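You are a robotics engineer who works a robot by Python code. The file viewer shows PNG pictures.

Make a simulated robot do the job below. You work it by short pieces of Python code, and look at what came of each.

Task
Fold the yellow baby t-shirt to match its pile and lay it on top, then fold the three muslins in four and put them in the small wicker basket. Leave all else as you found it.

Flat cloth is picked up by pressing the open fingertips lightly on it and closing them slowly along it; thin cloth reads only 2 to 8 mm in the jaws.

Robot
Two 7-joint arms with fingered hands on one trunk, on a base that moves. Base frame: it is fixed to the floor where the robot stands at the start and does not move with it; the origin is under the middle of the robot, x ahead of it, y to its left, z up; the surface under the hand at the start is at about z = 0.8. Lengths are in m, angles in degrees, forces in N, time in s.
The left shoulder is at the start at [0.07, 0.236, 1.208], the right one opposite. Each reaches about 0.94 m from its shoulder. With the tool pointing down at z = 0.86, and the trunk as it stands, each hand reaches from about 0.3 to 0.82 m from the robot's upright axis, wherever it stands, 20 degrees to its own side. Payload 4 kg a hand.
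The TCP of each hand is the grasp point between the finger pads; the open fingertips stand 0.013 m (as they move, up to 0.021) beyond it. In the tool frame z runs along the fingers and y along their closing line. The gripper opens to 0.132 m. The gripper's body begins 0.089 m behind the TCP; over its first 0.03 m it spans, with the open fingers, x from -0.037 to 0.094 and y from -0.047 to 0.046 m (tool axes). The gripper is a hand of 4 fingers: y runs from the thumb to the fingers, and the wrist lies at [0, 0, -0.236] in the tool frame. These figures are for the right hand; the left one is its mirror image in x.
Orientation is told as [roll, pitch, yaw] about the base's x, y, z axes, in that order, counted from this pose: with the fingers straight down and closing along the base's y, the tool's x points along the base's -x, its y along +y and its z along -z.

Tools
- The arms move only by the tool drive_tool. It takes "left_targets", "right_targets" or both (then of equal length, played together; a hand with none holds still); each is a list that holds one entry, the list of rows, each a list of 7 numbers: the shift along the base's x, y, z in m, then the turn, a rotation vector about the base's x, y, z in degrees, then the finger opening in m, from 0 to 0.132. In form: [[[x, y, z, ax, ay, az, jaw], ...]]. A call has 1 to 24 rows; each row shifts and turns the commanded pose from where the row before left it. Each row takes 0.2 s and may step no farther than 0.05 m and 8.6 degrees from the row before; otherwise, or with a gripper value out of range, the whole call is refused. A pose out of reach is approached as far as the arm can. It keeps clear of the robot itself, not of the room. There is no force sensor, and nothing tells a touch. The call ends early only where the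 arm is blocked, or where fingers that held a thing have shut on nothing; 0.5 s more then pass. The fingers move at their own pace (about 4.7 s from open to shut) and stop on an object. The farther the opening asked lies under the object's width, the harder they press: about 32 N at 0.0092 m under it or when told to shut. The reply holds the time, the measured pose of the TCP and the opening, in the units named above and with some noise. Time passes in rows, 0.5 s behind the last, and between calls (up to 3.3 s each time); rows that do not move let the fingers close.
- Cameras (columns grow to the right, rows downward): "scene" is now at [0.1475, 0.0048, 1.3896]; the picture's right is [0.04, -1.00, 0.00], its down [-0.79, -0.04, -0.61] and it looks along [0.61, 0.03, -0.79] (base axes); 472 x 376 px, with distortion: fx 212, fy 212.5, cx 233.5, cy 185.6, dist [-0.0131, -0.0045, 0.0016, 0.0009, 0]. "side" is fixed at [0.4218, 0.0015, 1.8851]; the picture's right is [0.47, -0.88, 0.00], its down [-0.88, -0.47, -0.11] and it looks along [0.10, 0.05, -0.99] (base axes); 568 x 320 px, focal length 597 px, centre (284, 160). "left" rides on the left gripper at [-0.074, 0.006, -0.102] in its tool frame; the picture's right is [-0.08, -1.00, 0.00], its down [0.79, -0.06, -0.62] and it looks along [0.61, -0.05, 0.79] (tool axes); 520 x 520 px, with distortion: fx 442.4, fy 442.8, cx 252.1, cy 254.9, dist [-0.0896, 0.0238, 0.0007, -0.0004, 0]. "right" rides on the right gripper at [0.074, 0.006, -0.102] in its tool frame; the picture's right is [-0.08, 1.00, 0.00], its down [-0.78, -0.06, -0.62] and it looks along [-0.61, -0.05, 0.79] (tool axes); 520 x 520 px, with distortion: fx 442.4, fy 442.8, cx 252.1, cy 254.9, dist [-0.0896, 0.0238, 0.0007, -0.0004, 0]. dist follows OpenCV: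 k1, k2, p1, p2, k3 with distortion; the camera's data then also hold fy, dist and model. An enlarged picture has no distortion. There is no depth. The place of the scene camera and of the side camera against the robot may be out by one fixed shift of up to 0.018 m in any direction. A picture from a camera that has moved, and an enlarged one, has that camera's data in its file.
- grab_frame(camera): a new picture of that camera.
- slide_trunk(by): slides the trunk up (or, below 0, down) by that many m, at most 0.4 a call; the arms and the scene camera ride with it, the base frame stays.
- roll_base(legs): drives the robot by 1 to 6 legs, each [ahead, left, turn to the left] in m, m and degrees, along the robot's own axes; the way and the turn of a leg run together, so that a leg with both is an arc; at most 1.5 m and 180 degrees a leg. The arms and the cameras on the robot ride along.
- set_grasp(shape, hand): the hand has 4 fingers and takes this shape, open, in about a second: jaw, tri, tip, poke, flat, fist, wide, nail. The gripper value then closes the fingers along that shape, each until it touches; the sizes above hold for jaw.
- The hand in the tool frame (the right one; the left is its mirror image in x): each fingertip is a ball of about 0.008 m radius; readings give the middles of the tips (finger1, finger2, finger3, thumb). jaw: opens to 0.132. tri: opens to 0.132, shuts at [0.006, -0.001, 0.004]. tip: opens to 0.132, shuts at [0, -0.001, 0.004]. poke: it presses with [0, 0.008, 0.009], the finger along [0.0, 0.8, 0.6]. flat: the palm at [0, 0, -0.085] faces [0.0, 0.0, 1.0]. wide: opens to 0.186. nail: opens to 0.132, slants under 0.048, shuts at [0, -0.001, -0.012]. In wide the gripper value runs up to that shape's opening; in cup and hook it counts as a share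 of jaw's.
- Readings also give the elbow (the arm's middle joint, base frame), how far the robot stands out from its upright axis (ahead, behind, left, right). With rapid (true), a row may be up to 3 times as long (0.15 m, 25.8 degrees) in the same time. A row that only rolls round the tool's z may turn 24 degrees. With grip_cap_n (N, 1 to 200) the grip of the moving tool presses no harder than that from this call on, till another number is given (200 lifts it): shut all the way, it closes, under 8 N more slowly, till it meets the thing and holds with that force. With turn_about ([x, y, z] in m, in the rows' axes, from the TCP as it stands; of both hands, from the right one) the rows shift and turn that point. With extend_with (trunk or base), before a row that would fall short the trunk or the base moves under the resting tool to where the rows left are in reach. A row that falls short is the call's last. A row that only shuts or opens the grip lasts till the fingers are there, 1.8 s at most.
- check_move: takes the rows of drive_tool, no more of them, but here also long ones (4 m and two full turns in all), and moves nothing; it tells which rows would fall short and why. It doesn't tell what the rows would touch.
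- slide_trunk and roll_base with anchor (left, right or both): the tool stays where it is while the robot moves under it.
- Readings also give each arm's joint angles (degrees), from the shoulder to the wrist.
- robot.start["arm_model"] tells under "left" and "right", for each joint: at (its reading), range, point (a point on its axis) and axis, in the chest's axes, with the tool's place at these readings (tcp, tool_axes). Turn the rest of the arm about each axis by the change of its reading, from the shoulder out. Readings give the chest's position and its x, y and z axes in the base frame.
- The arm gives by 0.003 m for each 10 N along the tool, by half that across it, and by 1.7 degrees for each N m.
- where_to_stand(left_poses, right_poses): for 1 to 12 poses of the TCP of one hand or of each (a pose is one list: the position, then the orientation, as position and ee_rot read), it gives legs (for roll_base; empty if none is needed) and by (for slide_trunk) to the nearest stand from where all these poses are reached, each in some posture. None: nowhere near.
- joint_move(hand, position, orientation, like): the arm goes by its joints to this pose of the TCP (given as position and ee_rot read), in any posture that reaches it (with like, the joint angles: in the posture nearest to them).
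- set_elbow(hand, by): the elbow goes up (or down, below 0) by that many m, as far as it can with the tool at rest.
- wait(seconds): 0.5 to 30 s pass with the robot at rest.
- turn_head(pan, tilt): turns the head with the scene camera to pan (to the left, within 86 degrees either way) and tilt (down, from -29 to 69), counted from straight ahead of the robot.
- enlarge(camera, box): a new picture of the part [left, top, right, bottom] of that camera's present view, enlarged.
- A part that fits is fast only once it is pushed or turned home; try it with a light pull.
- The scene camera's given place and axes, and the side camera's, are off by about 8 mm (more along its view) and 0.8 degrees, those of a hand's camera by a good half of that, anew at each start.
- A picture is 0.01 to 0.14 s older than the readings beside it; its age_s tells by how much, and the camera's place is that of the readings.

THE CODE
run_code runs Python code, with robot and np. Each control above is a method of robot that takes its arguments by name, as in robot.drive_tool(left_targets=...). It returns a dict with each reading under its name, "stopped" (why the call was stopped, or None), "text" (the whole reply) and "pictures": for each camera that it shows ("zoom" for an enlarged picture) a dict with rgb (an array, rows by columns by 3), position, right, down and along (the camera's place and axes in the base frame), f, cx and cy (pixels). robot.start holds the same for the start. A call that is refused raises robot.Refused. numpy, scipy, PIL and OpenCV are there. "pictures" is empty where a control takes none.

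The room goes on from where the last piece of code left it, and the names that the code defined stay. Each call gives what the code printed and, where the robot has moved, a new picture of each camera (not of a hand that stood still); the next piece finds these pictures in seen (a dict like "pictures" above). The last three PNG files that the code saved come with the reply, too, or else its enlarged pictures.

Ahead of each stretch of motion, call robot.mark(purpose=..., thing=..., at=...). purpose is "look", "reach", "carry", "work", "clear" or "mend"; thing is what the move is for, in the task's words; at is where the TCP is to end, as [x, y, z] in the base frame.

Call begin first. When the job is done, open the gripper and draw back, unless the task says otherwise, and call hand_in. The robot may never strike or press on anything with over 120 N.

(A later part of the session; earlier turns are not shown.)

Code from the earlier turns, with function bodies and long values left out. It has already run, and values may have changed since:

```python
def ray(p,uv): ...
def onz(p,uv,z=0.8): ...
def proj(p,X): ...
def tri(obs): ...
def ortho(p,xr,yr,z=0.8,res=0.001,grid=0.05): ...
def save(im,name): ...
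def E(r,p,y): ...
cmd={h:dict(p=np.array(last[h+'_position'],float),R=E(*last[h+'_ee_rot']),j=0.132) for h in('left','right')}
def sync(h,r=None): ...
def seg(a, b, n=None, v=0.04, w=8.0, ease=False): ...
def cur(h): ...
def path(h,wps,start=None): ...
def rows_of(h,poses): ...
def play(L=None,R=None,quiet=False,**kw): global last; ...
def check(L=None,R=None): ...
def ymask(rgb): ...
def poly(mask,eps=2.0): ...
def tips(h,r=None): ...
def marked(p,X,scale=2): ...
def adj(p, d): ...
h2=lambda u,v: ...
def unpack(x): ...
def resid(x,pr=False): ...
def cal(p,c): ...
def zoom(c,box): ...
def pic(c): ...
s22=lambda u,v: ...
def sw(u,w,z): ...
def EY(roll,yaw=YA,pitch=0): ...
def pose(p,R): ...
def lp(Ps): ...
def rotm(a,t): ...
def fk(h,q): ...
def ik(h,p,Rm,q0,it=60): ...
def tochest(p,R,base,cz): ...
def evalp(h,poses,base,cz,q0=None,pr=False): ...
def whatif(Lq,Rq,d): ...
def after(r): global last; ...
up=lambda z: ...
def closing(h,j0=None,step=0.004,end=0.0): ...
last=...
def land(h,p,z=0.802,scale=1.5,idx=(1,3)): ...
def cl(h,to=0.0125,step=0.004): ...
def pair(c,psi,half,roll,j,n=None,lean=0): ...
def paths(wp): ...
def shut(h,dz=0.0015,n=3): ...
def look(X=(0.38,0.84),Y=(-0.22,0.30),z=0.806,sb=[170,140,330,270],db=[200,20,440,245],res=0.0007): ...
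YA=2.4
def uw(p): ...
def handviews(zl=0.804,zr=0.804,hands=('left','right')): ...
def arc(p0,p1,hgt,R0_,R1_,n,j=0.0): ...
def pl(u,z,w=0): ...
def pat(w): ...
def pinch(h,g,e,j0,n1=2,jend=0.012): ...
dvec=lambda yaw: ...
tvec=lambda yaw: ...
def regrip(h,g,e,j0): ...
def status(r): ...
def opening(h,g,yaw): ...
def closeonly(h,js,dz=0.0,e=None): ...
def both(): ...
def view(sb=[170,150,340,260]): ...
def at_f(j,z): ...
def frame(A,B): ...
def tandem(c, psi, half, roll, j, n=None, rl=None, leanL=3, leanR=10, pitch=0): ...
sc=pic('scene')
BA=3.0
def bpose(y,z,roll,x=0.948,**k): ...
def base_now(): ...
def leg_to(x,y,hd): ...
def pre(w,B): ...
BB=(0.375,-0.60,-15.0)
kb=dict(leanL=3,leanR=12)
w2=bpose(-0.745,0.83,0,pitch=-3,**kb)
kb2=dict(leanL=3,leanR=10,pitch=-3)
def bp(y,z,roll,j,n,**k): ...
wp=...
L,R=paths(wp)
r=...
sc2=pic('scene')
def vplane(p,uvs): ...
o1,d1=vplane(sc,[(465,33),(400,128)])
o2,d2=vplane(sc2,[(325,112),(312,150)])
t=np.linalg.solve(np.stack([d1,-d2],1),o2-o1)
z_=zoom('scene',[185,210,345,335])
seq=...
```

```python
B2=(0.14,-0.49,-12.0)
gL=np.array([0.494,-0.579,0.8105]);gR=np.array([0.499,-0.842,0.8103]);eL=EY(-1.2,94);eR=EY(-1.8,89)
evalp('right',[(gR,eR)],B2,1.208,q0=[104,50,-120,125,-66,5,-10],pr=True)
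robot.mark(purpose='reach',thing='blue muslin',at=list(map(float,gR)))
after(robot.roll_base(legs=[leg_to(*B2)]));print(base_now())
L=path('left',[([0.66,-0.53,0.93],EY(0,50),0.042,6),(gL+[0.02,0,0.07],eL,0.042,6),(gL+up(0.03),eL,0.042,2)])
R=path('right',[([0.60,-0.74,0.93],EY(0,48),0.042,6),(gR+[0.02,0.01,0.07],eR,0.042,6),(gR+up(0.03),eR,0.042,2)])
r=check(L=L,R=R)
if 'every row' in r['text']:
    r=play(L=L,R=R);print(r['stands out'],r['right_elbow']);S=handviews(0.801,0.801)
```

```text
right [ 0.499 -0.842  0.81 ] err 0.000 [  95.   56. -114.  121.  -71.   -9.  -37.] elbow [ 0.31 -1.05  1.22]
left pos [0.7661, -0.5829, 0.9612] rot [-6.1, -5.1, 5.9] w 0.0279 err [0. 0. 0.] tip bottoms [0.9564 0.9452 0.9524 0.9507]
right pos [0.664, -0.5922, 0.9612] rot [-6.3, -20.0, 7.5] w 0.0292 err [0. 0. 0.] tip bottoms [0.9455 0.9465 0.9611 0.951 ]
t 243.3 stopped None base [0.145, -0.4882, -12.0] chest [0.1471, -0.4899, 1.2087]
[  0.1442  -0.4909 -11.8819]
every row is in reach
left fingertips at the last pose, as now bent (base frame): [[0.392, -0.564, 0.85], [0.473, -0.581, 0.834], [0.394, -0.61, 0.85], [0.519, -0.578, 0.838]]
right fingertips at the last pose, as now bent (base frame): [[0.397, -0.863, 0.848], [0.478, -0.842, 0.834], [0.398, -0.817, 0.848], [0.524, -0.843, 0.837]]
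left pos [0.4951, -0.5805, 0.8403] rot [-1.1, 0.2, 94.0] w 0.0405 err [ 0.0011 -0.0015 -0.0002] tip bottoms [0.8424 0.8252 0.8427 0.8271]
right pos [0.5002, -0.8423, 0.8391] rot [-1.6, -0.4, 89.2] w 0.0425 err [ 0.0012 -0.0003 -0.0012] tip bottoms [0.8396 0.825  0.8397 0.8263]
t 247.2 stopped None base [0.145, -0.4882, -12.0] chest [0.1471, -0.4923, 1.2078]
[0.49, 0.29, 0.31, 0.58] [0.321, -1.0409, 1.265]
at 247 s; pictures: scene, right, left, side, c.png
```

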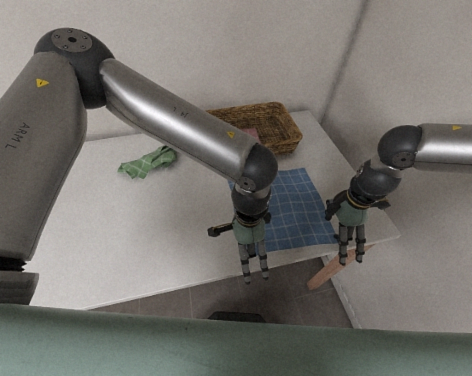

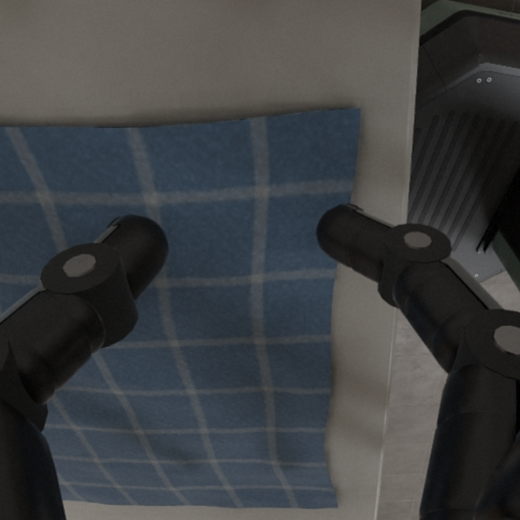

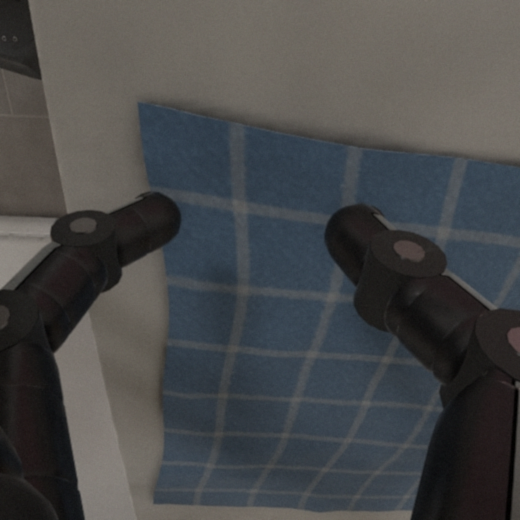

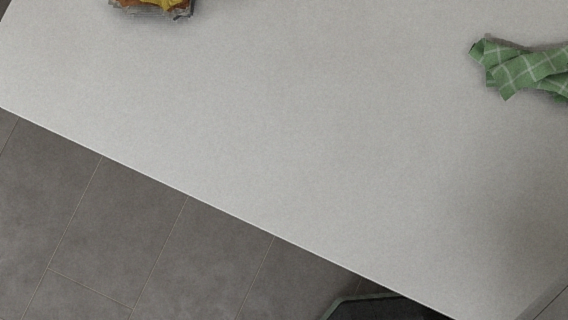

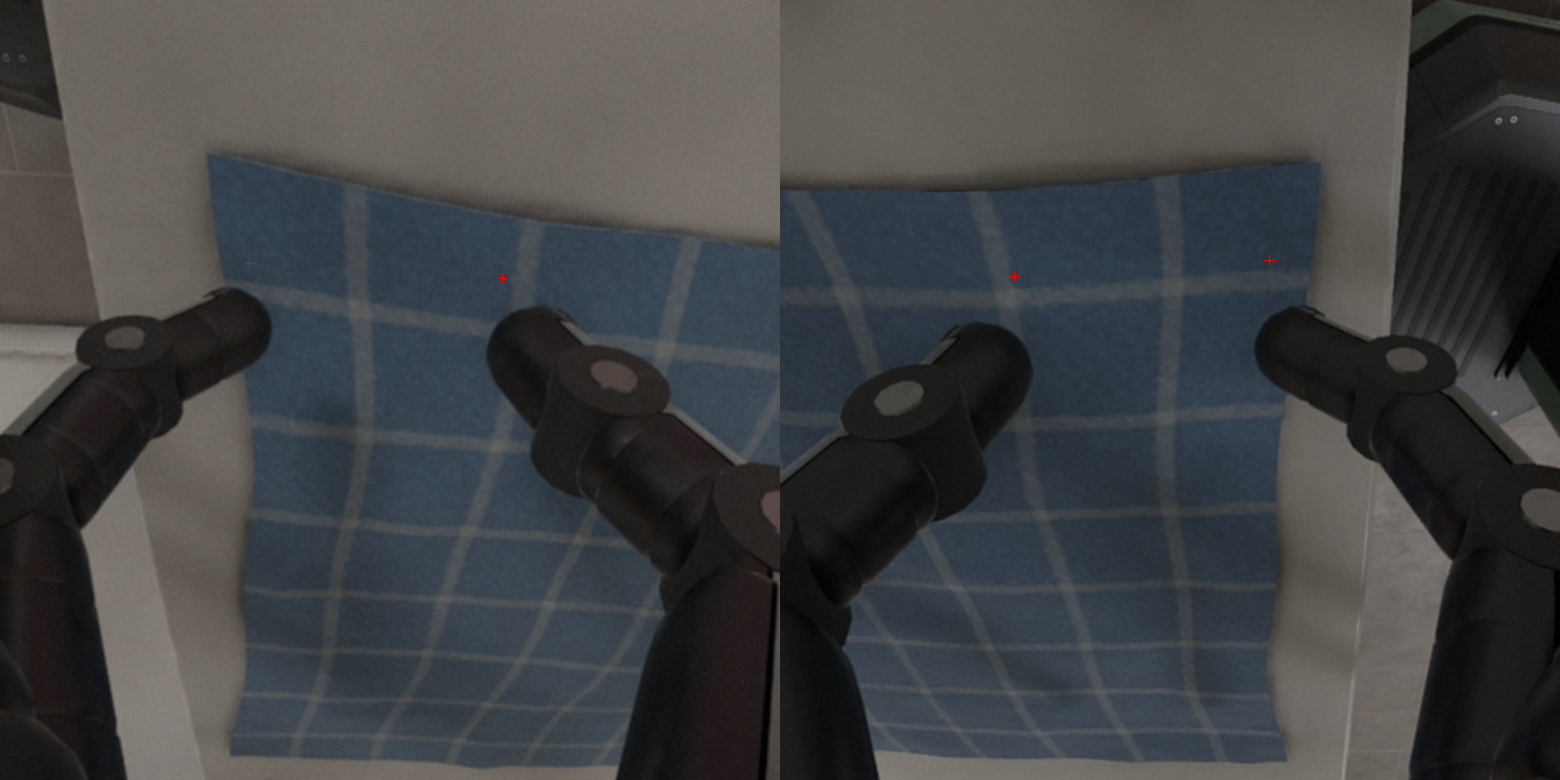

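```python
gL=gL+[-0.003,0.001,0];gR=gR+[-0.004,0,0];eL=EY(-0.9,94);eR=EY(-1.6,89)
robot.mark(purpose='work',thing='blue muslin',at=list(map(float,gL)))
r=play(L=pinch('left',gL,eL,0.042,jend=0.026),R=pinch('right',gR,eR,0.042,jend=0.026))
print(r['left_fingertips'],r['right_fingertips']);S=both()
```

```text
left pos [0.4929, -0.5793, 0.8111] rot [-1.0, 0.0, 94.0] w 0.0177 err [ 0.0019 -0.0013  0.0006] tip bottoms [0.804  0.8007 0.8046 0.8   ]
right pos [0.4968, -0.8418, 0.8117] rot [-1.7, -0.4, 89.2] w 0.0272 err [0.0018 0.0002 0.0014] tip bottoms [0.8136 0.7995 0.8121 0.7991]
t 251.2 stopped None base [0.145, -0.4882, -12.0] chest [0.1467, -0.4918, 1.2078]
[[-0.0228, 0.0886, -0.0024], [-0.0002, 0.01, 0.0022], [0.023, 0.0906, -0.0031], [0.0001, -0.0145, 0.0014]] [[0.023, 0.1032, -0.0131], [-0.0005, 0.0197, 0.0036], [-0.0232, 0.1025, -0.0113], [0.0002, -0.0233, 0.0033]]
at 251 s; pictures: scene, right, left, side, c.png
```

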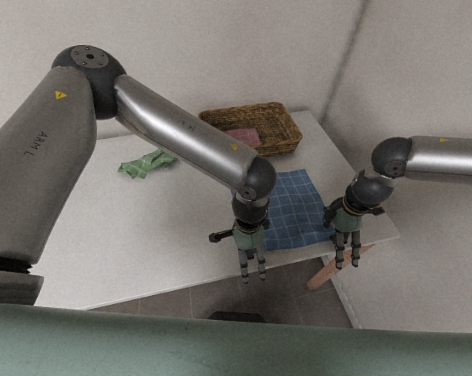

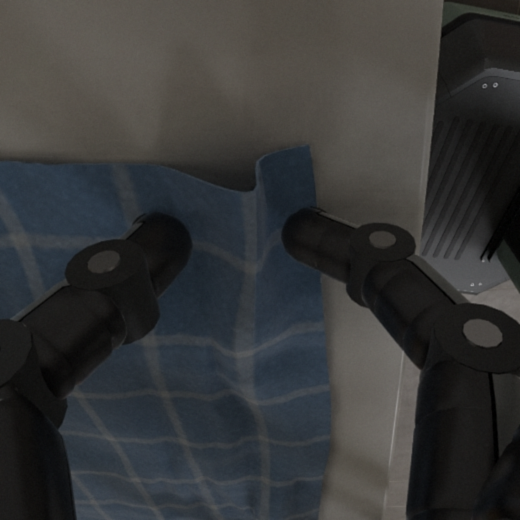

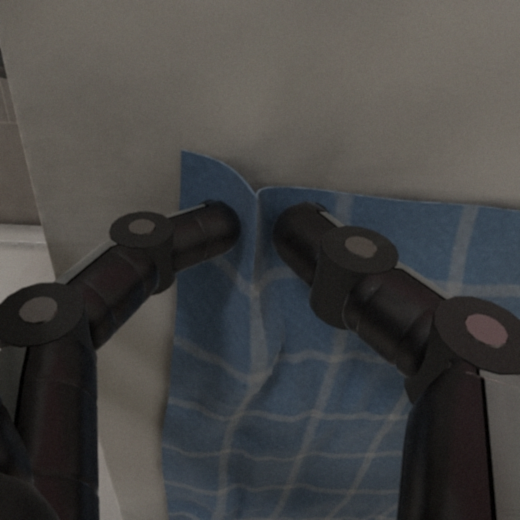

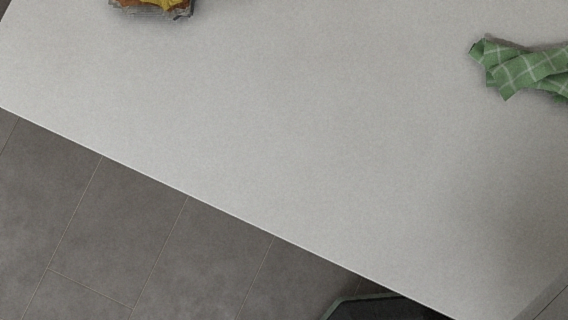

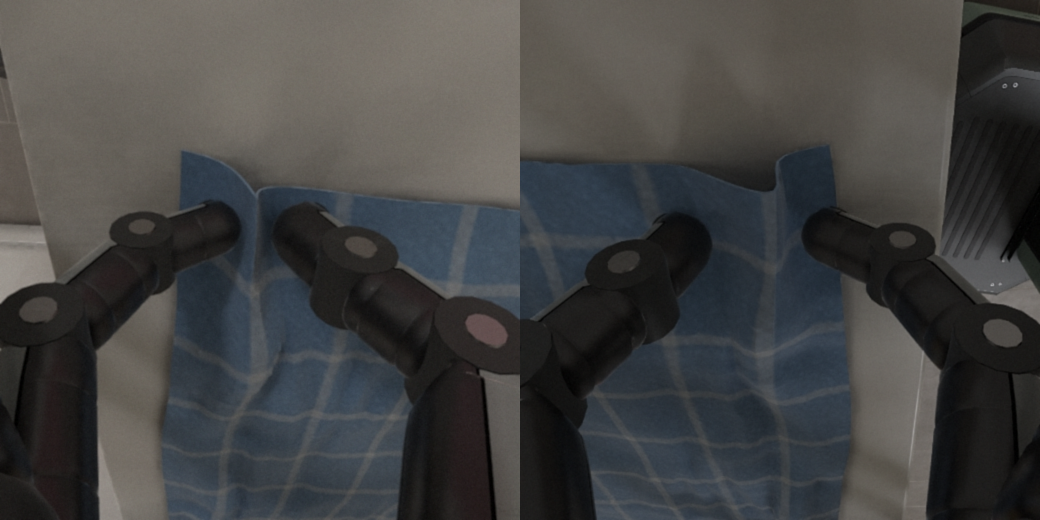

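```python
print(BA,BB,YA)
S=both()
```

```text
3.0 (0.375, -0.6, -15.0) 2.4
at 251 s; pictures: c.png
```

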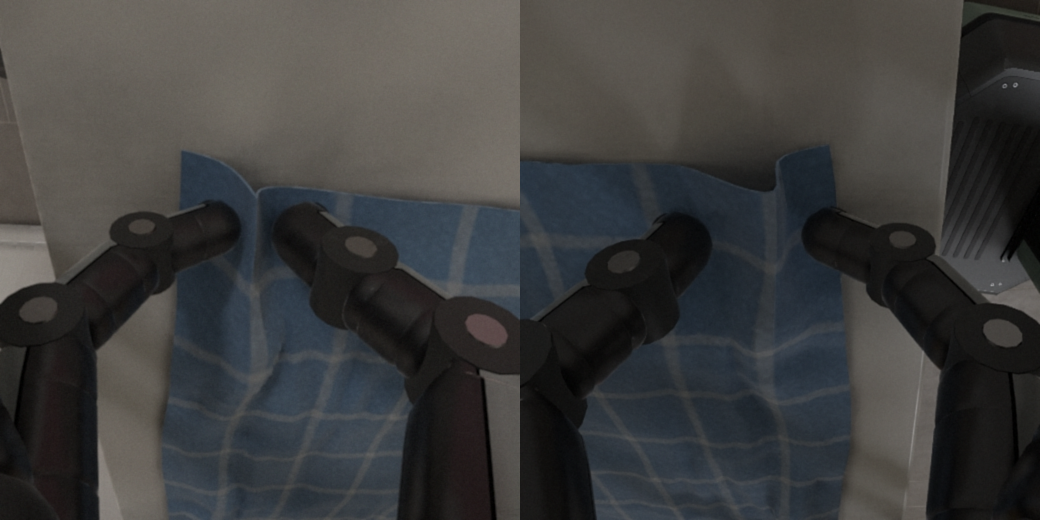

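```python
status(last)
robot.mark(purpose='reach',thing='blue muslin',at=[0.491,-0.578,0.8105])
js=[0.022,0.018,0.014,0.011]
r=play(L=closeonly('left',js),R=closeonly('right',js))
S=both()
```

```text
left pos [0.4929, -0.5793, 0.8111] rot [-1.0, 0.0, 94.0] w 0.0177 err [ 0.0019 -0.0013  0.0006] tip bottoms [0.804  0.8007 0.8046 0.8   ]
right pos [0.4968, -0.8418, 0.8117] rot [-1.7, -0.4, 89.2] w 0.0272 err [0.0018 0.0002 0.0014] tip bottoms [0.8136 0.7995 0.8121 0.7991]
t 251.2 stopped None base [0.145, -0.4882, -12.0] chest [0.1467, -0.4918, 1.2078]
left pos [0.4921, -0.5793, 0.8126] rot [-0.9, 0.0, 93.9] w 0.0109 err [ 0.0011 -0.0013  0.0021] tip bottoms [0.8152 0.8004 0.8144 0.7995]
right pos [0.4963, -0.8422, 0.8108] rot [-1.7, -0.3, 89.2] w 0.0088 err [ 0.0013 -0.0002  0.0005] tip bottoms [0.7983 0.7991 0.7982 0.7994]
t 253.7 stopped None base [0.145, -0.4882, -12.0] chest [0.1464, -0.4916, 1.2079]
at 254 s; pictures: scene, right, left, side, c.png
```

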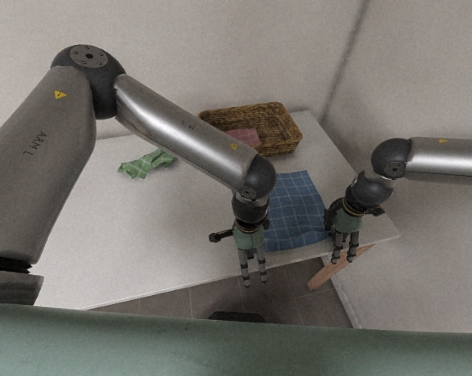

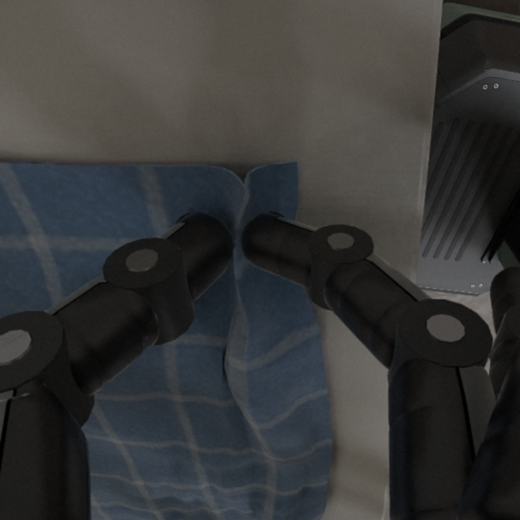

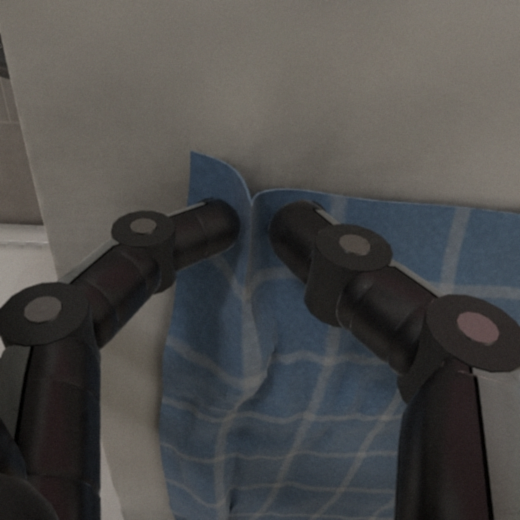

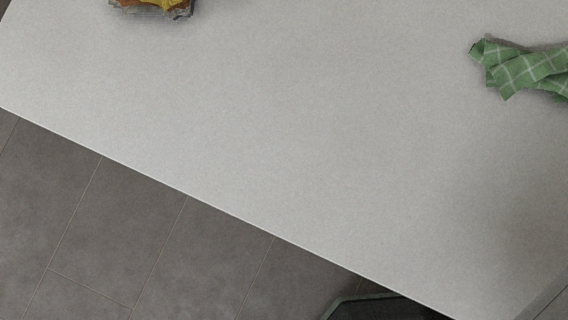

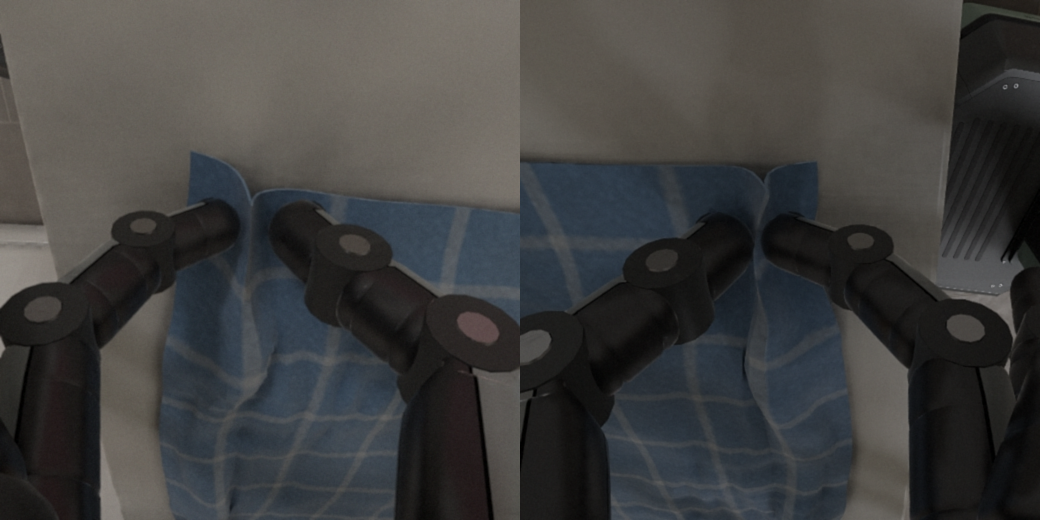

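```python
gL_,gR_=cmd['left']['p'].copy(),cmd['right']['p'].copy()
half=np.linalg.norm((gL_-gR_)[:2])/2;print(half)
HB=0.131
def zl(x,y,z,roll,n=None,psi=-4,j=0.0,half=None): return pair([x,y,z],psi,half or HB,roll,j,n)
wp=[zl(0.505,-0.708,0.835,-1,2,psi=0),zl(0.59,-0.69,0.95,-3,5,psi=-1),zl(0.56,-0.64,1.05,-8,4,psi=-4),zl(0.545,-0.605,1.105,-10,3,psi=-6),zl(0.555,-0.605,1.10,-10,1,psi=-6),zl(0.61,-0.611,1.05,-8,2,psi=-6),zl(0.72,-0.622,0.935,-4,4,psi=-6)]
L,R=paths(wp);print(len(L),len(R))
r=check(L=L,R=R)
b=base_now()
evalp('right',[(w[1][0],w[1][1]) for w in wp],b,1.208,pr=True);evalp('left',[(w[0][0],w[0][1]) for w in wp],b,1.208,pr=True)
```

```text
0.132015150645674
21 21
every row is in reach
left fingertips at the last pose, as now bent (base frame): [[0.634, -0.459, 0.939], [0.724, -0.492, 0.93], [0.632, -0.505, 0.939], [0.749, -0.494, 0.933]]
right fingertips at the last pose, as now bent (base frame): [[0.619, -0.766, 0.928], [0.699, -0.752, 0.931], [0.626, -0.721, 0.928], [0.719, -0.754, 0.933]]
right [ 0.505 -0.839  0.835] err 0.000 [ 101.   54. -116.  123.  -72.   -5.  -36.] elbow [ 0.32 -1.04  1.24]
right [ 0.588 -0.821  0.95 ] err 0.000 [ 119.   43. -120.  113.  -72.   14.  -34.] elbow [ 0.35 -1.    1.33]
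right [ 0.551 -0.771  1.05 ] err 0.000 [ 136.   41. -117.  126.  -72.   23.  -17.] elbow [ 0.32 -0.98  1.4 ]
right [ 0.531 -0.735  1.105] err 0.000 [ 144.   38. -113.  128.  -72.   30.   -8.] elbow [ 0.3  -0.96  1.44]
right [ 0.541 -0.735  1.1  ] err 0.000 [ 143.   37. -114.  127.  -72.   29.   -8.] elbow [ 0.3  -0.96  1.44]
right [ 0.596 -0.741  1.05 ] err 0.000 [ 133.   33. -117.  116.  -70.   23.  -15.] elbow [ 0.35 -0.95  1.41]
right [ 0.706 -0.752  0.935] err 0.000 [ 111.   22. -118.   86.  -69.   18.  -32.] elbow [ 0.45 -0.9   1.32]
left [ 0.505 -0.577  0.835] err 0.000 [ 103.    6. -114.  117.  -64.    1.   31.] elbow [ 0.59 -0.34  1.27]
left [ 0.592 -0.559  0.95 ] err 0.000 [ 119.   13. -114.  112.  -65.   17.   19.] elbow [ 0.57 -0.29  1.37]
left [ 0.569 -0.509  1.05 ] err 0.000 [ 135.   22. -111.  125.  -66.   25.   20.] elbow [ 0.51 -0.23  1.44]
left [ 0.559 -0.475  1.105] err 0.000 [ 144.   29. -108.  129.  -69.   32.   16.] elbow [ 0.48 -0.18  1.46]
left [ 0.569 -0.475  1.1  ] err 0.000 [ 143.   29. -109.  128.  -69.   31.   14.] elbow [ 0.48 -0.18  1.46]
left [ 0.624 -0.481  1.05 ] err 0.000 [ 134.   27. -115.  119.  -68.   24.    6.] elbow [ 0.52 -0.2   1.42]
left [ 0.734 -0.492  0.935] err 0.000 [ 113.   21. -118.   92.  -69.   17.  -14.] elbow [ 0.58 -0.24  1.32]
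at 254 s; pictures: scene, side
```

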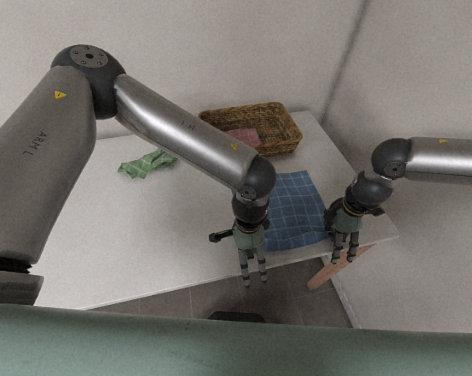

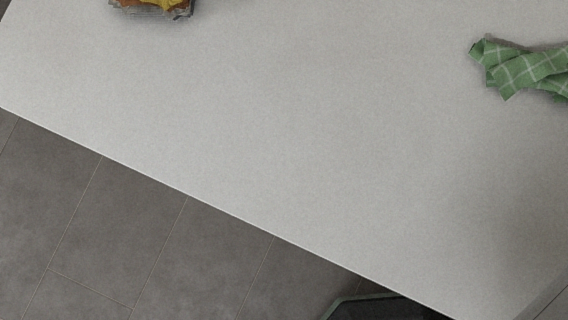

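```python
robot.mark(purpose='work',thing='blue muslin',at=[0.59,-0.57,0.95])
sL,sR=shut('left',0.002,2),shut('right',0.002,2)
wp=[zl(0.500,-0.709,0.830,-1,2,psi=0.5,half=0.132),zl(0.59,-0.70,0.95,-3,5,psi=-1)]
L=sL+path('left',[w[0] for w in wp],start=sL[-1]);R=sR+path('right',[w[1] for w in wp],start=sR[-1])
r=play(L=L,R=R)
S=both();a=view([190,120,400,290])
```

```text
left pos [0.5937, -0.5694, 0.9489] rot [-2.8, -0.3, 89.1] w 0.0 err [ 0.0014 -0.0004 -0.0011] tip bottoms [0.934  0.9332 0.9336 0.9336]
right pos [0.5886, -0.8316, 0.9492] rot [-2.8, -0.1, 89.2] w 0.0054 err [ 0.0009 -0.0006 -0.0008] tip bottoms [0.9337 0.9369 0.9331 0.9365]
t 257.0 stopped None base [0.145, -0.4882, -12.0] chest [0.1475, -0.4917, 1.2078]
at 257 s; pictures: scene, right, left, side, c.png, a.png
```

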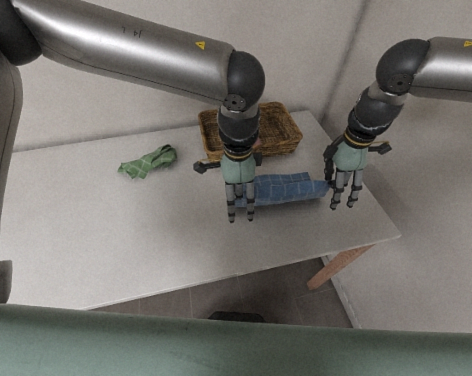

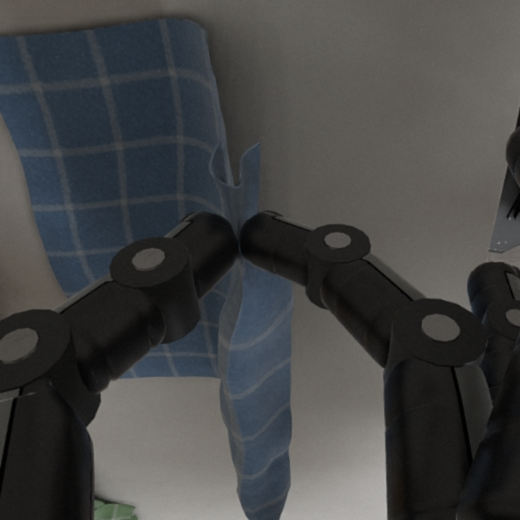

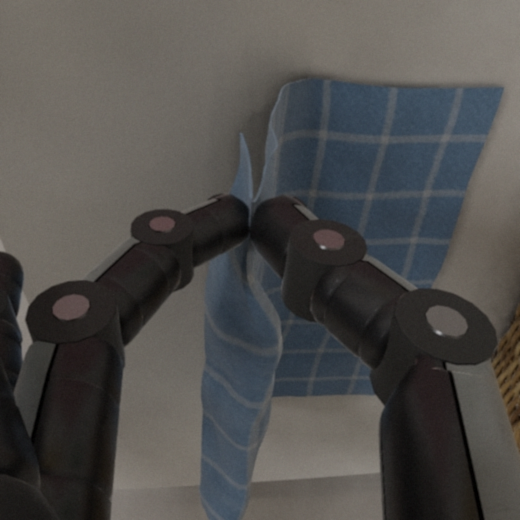

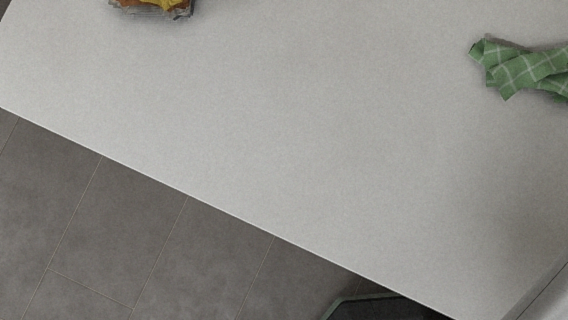

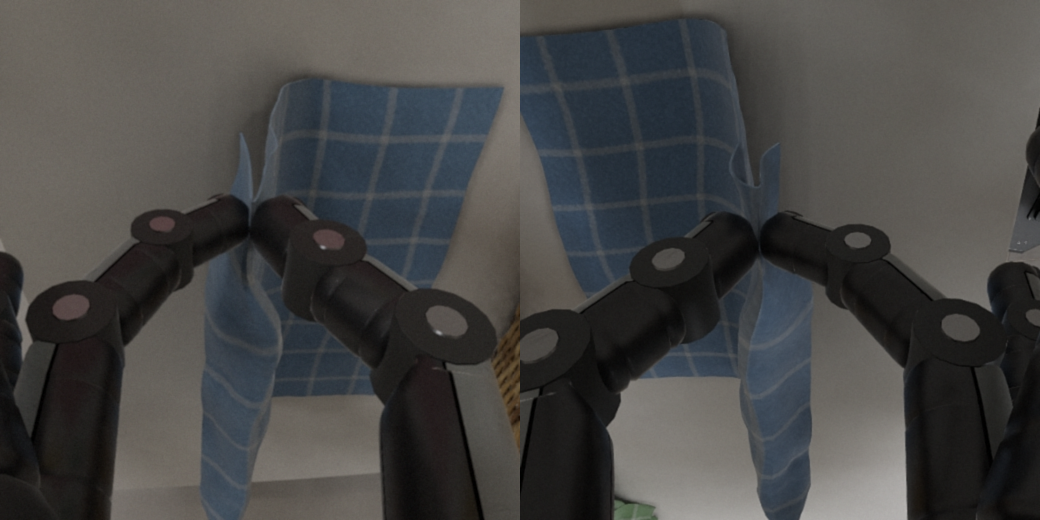

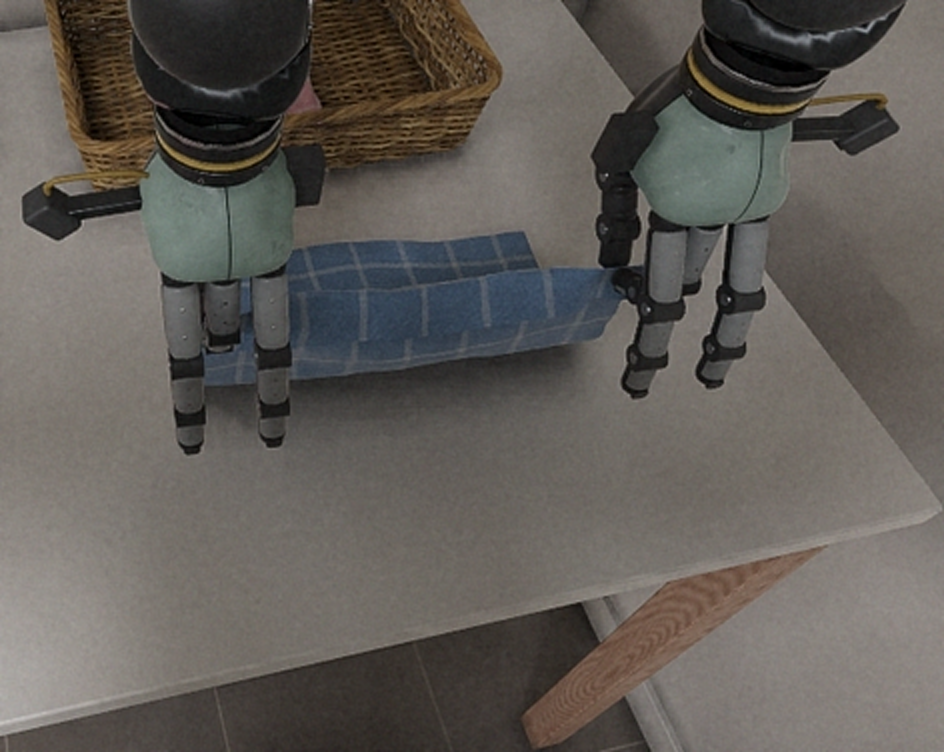

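```python
robot.mark(purpose='work',thing='blue muslin',at=[0.559,-0.475,1.105])
wp=[zl(0.56,-0.675,1.055,-8,4,psi=-3),zl(0.545,-0.625,1.108,-10,4,psi=-5),zl(0.545,-0.607,1.108,-10,2,psi=-6)]
L,R=paths(wp)
c=check(L=L,R=R)
if 'every row' in c['text']:
    r=play(L=L,R=R)
    S=both();a=view([170,120,380,290])
```

```text
every row is in reach
left fingertips at the last pose, as now bent (base frame): [[0.486, -0.447, 1.09], [0.553, -0.477, 1.099], [0.48, -0.492, 1.091], [0.568, -0.479, 1.104]]
right fingertips at the last pose, as now bent (base frame): [[0.455, -0.752, 1.09], [0.526, -0.737, 1.102], [0.46, -0.707, 1.09], [0.542, -0.739, 1.106]]
left pos [0.5592, -0.4766, 1.1074] rot [-9.8, 0.1, 84.1] w 0.0 err [ 0.0005  0.0001 -0.0006] tip bottoms [1.0829 1.0908 1.0825 1.093 ]
right pos [0.5324, -0.7367, 1.1076] rot [-10.0, 0.1, 84.3] w 0.0054 err [ 0.0011  0.0006 -0.0004] tip bottoms [1.0826 1.0952 1.0818 1.0961]
t 260.1 stopped None base [0.145, -0.4882, -12.0] chest [0.1464, -0.4907, 1.2095]
at 261 s; pictures: scene, right, left, side, c.png, a.png
```

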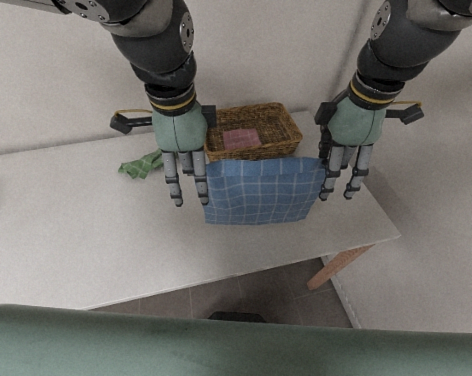

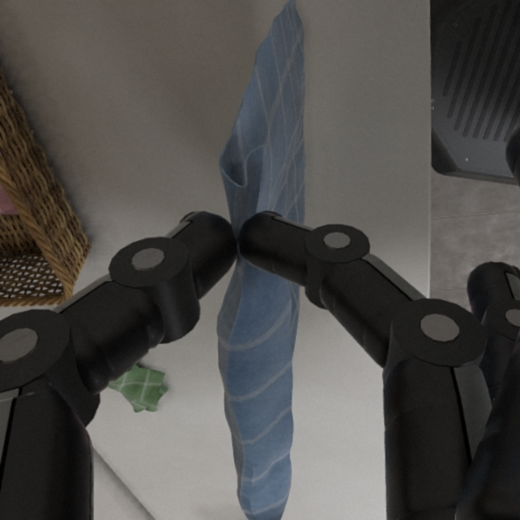

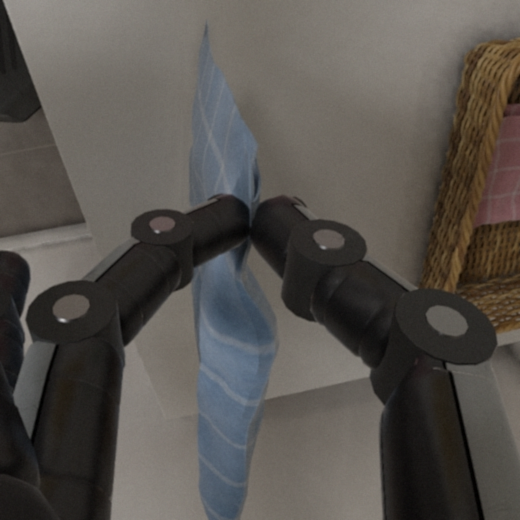

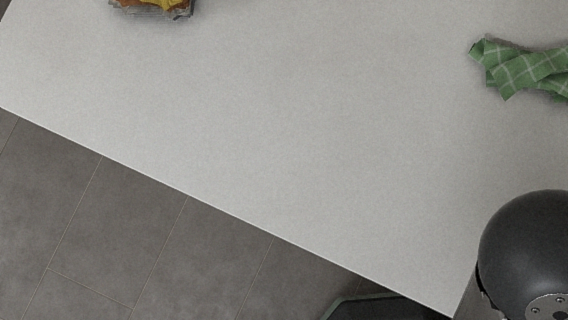

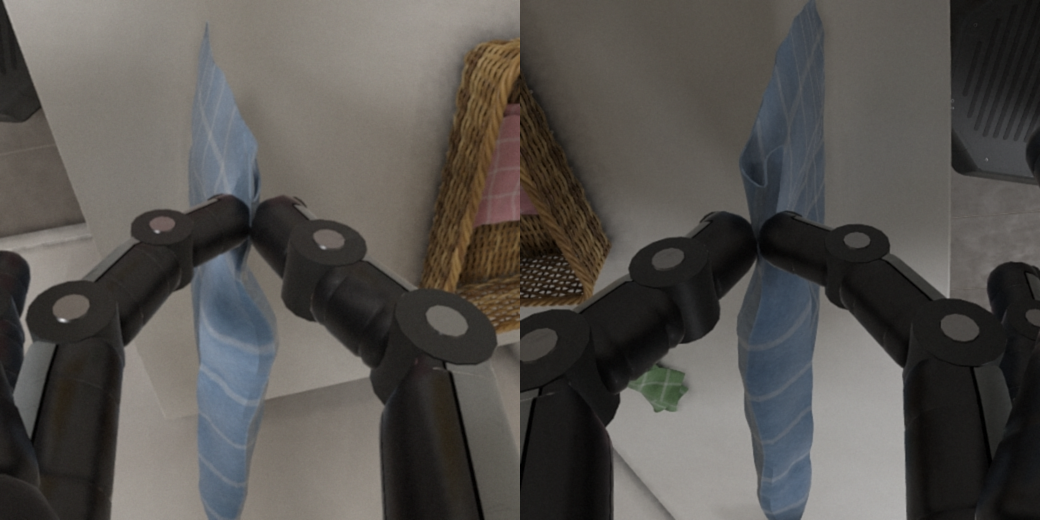

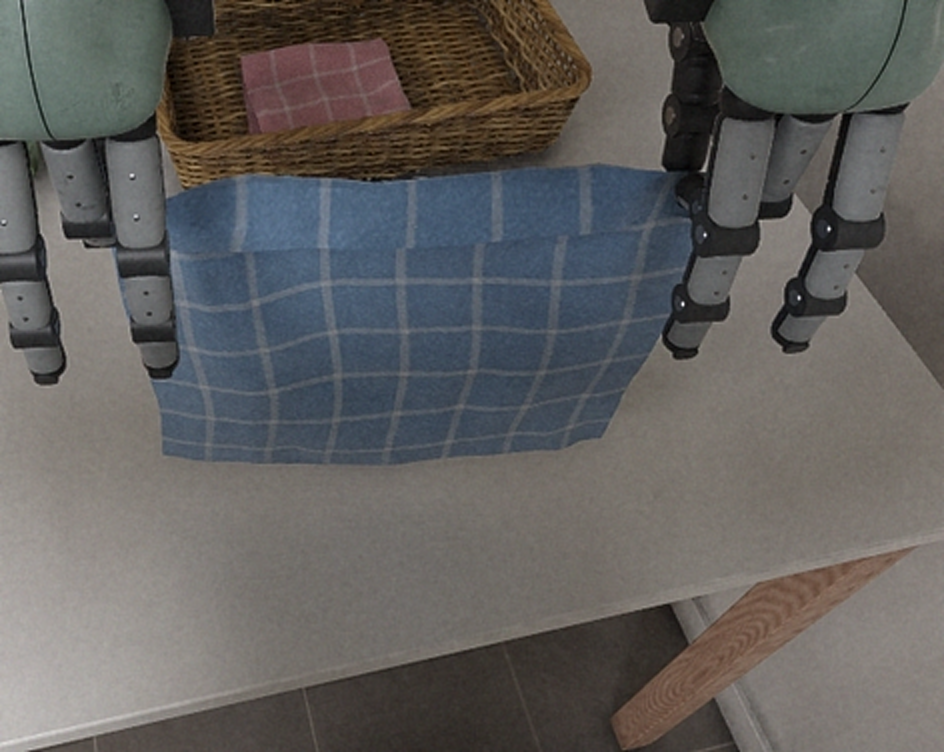

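```python
robot.mark(purpose='work',thing='blue muslin',at=[0.724,-0.492,0.94])
yy=lambda x:-0.607-(x-0.545)*np.tan(np.radians(6))
wp=[zl(0.555,yy(0.555),1.10,-10,1,psi=-6),zl(0.61,yy(0.61),1.05,-8,3,psi=-6),zl(0.72,yy(0.72),0.935,-4,6,psi=-6),zl(0.71,yy(0.71),0.94,-4,1,psi=-6)]
L,R=paths(wp)
c=check(L=L,R=R)
if 'every row' in c['text']:
    r=play(L=L,R=R)
    S=both();a=view([170,120,380,290])
```

```text
every row is in reach
left fingertips at the last pose, as now bent (base frame): [[0.65, -0.464, 0.93], [0.717, -0.494, 0.932], [0.645, -0.509, 0.93], [0.733, -0.496, 0.935]]
right fingertips at the last pose, as now bent (base frame): [[0.618, -0.769, 0.929], [0.69, -0.754, 0.935], [0.623, -0.724, 0.929], [0.707, -0.756, 0.936]]
left pos [0.7237, -0.4946, 0.9395] rot [-4.1, -0.1, 84.1] w 0.0 err [ 0.     -0.0005 -0.0005] tip bottoms [0.9228 0.9236 0.9221 0.9243]
right pos [0.6965, -0.7548, 0.94] rot [-4.1, 0.0, 84.0] w 0.0054 err [ 0.0002 -0.0002  0.    ] tip bottoms [0.9228 0.9283 0.9221 0.9275]
t 263.8 stopped None base [0.145, -0.4882, -12.0] chest [0.1479, -0.4908, 1.2088]
at 264 s; pictures: scene, right, left, side, c.png, a.png
```

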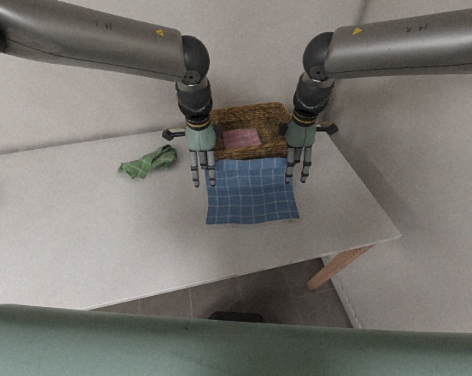

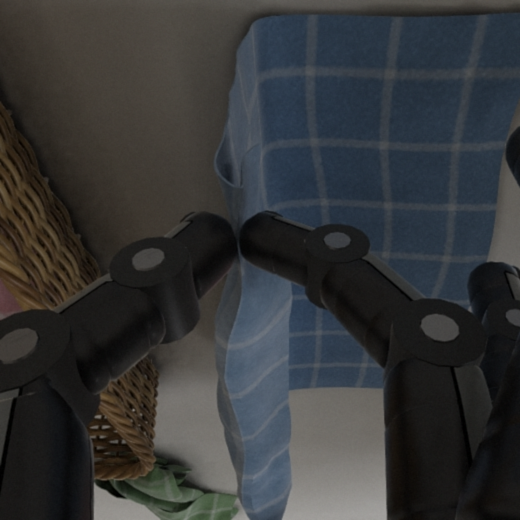

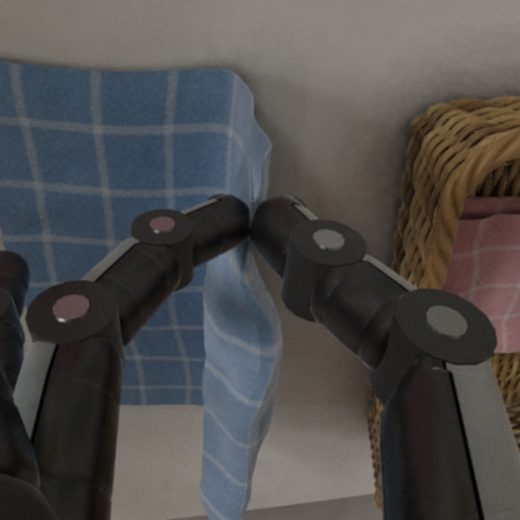

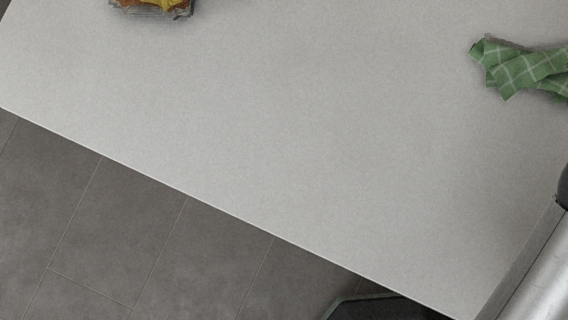

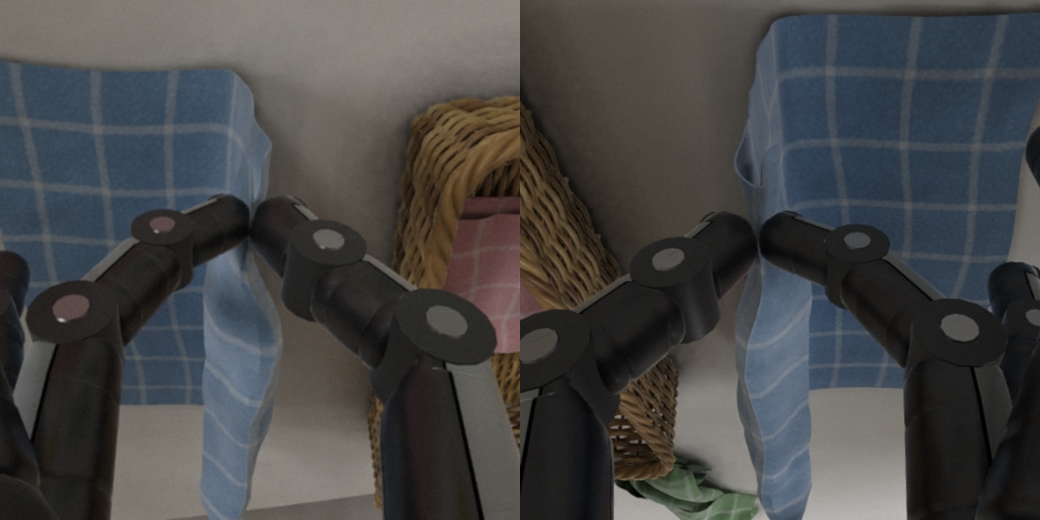

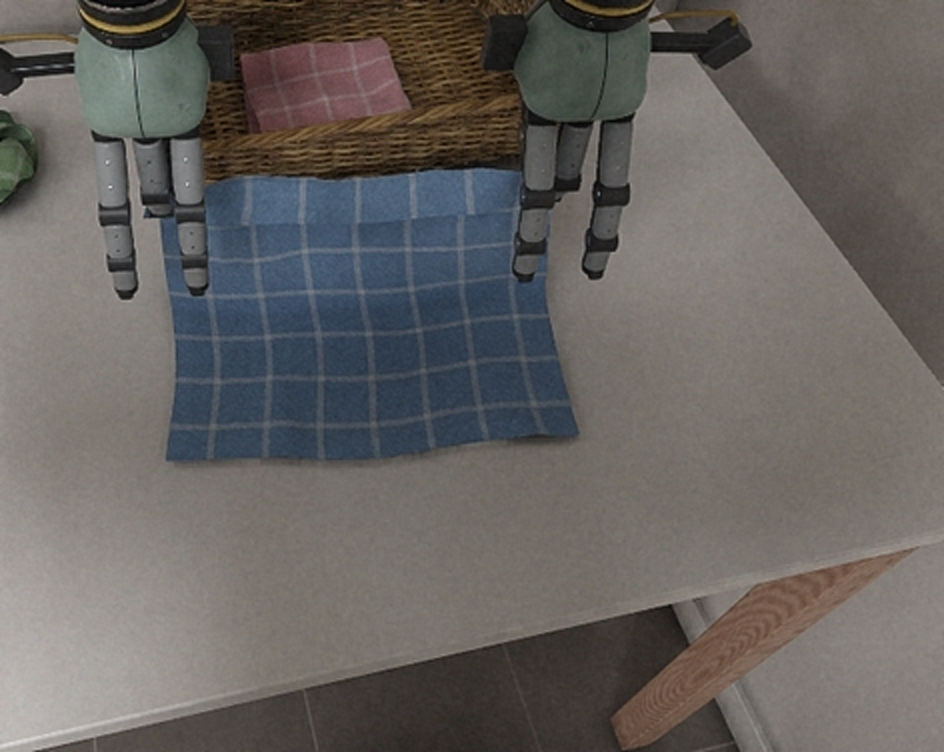

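```python
NL=onz(a,h2(166,461),0.803);NR=onz(a,h2(579,436),0.803)
print(NL,NR,np.linalg.norm(NL-NR))
psi,u,v=frame(NL,NR);print(psi,u)
for uv in[(207,424),(214,381),(217,341),(470,406),(473,363),(468,320)]:print(onz(a,h2(*uv),0.803).round(4))
for h in('left','right'):
    print(h,proj(S[h],[NL,NR]))
save(np.hstack([ortho(S[h],(0.48,0.78),(-0.82,-0.40),z=0.803,res=0.0007) for h in('left','right')]),'b.png')
save(ortho(a,(0.48,0.78),(-0.82,-0.40),z=0.803,res=0.0007),'a.png')
```

```text
[ 0.5878 -0.4701  0.803 ] [ 0.561  -0.7677  0.803 ] 0.2987097867252244
-5.151923165090249 [ 0.996  -0.0898  0.    ]
[ 0.6131 -0.5021  0.803 ]
[ 0.6492 -0.5111  0.803 ]
[ 0.6855 -0.5174  0.803 ]
[ 0.5977 -0.6965  0.803 ]
[ 0.6342 -0.7091  0.803 ]
[ 0.6742 -0.7163  0.803 ]
left [[-40.1992  59.6968]
 [ 69.9989 405.4102]]
right [[434.8564 393.4281]
 [532.4688  25.3019]]
at 264 s; pictures: b.png, a.png
```

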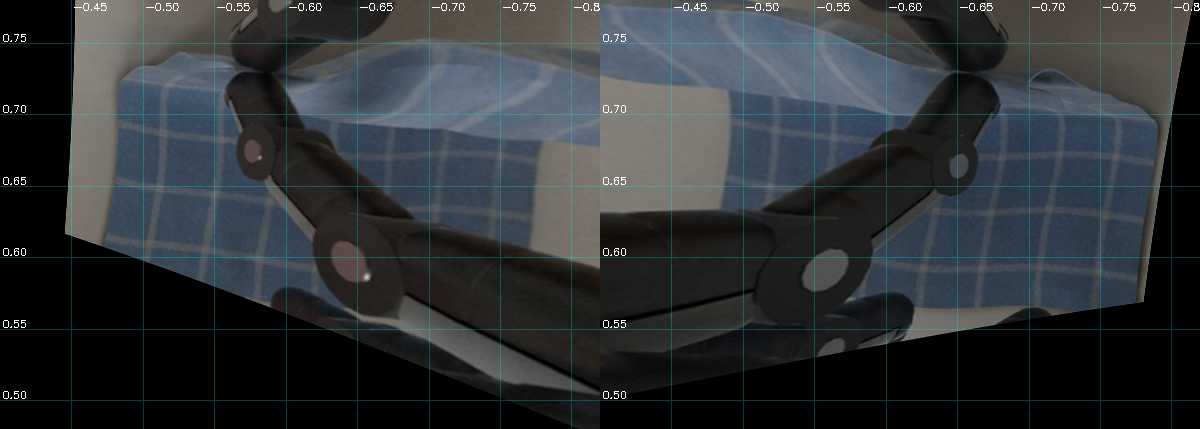

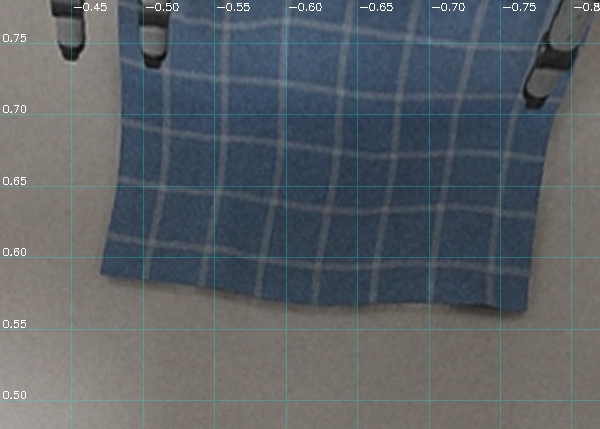

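```python
c0=(NL+NR)/2+0.026*u;c0[2]=0
robot.mark(purpose='work',thing='blue muslin',at=list((c0+0.131*v+up(0.832)).round(3)))
wp=[pair(c0+0.055*u+up(0.905),psi,HB,-3,0,3),pair(c0+0.012*u+up(0.862),psi,HB,-2,0,3),pair(c0+up(0.832),psi,HB,-1,0,3)]
L,R=paths(wp)
c=check(L=L,R=R)
if 'every row' in c['text']:
    r=play(L=L,R=R)
    S=both();a=view([190,150,340,260])
```

```text
every row is in reach
left fingertips at the last pose, as now bent (base frame): [[0.537, -0.461, 0.826], [0.605, -0.49, 0.824], [0.533, -0.507, 0.826], [0.621, -0.492, 0.826]]
right fingertips at the last pose, as now bent (base frame): [[0.51, -0.768, 0.825], [0.582, -0.751, 0.828], [0.514, -0.722, 0.825], [0.599, -0.752, 0.828]]
left pos [0.6133, -0.4914, 0.8317] rot [-1.3, -0.1, 84.8] w 0.0 err [ 0.0013 -0.0006 -0.0003] tip bottoms [0.8188 0.8162 0.8181 0.8162]
right pos [0.5883, -0.7517, 0.8308] rot [-1.1, -0.2, 84.9] w 0.0054 err [-0.0002  0.     -0.0012] tip bottoms [0.8175 0.8183 0.817  0.8178]
t 266.9 stopped None base [0.145, -0.4882, -12.0] chest [0.1478, -0.491, 1.2089]
at 267 s; pictures: scene, right, left, side, c.png, a.png
```

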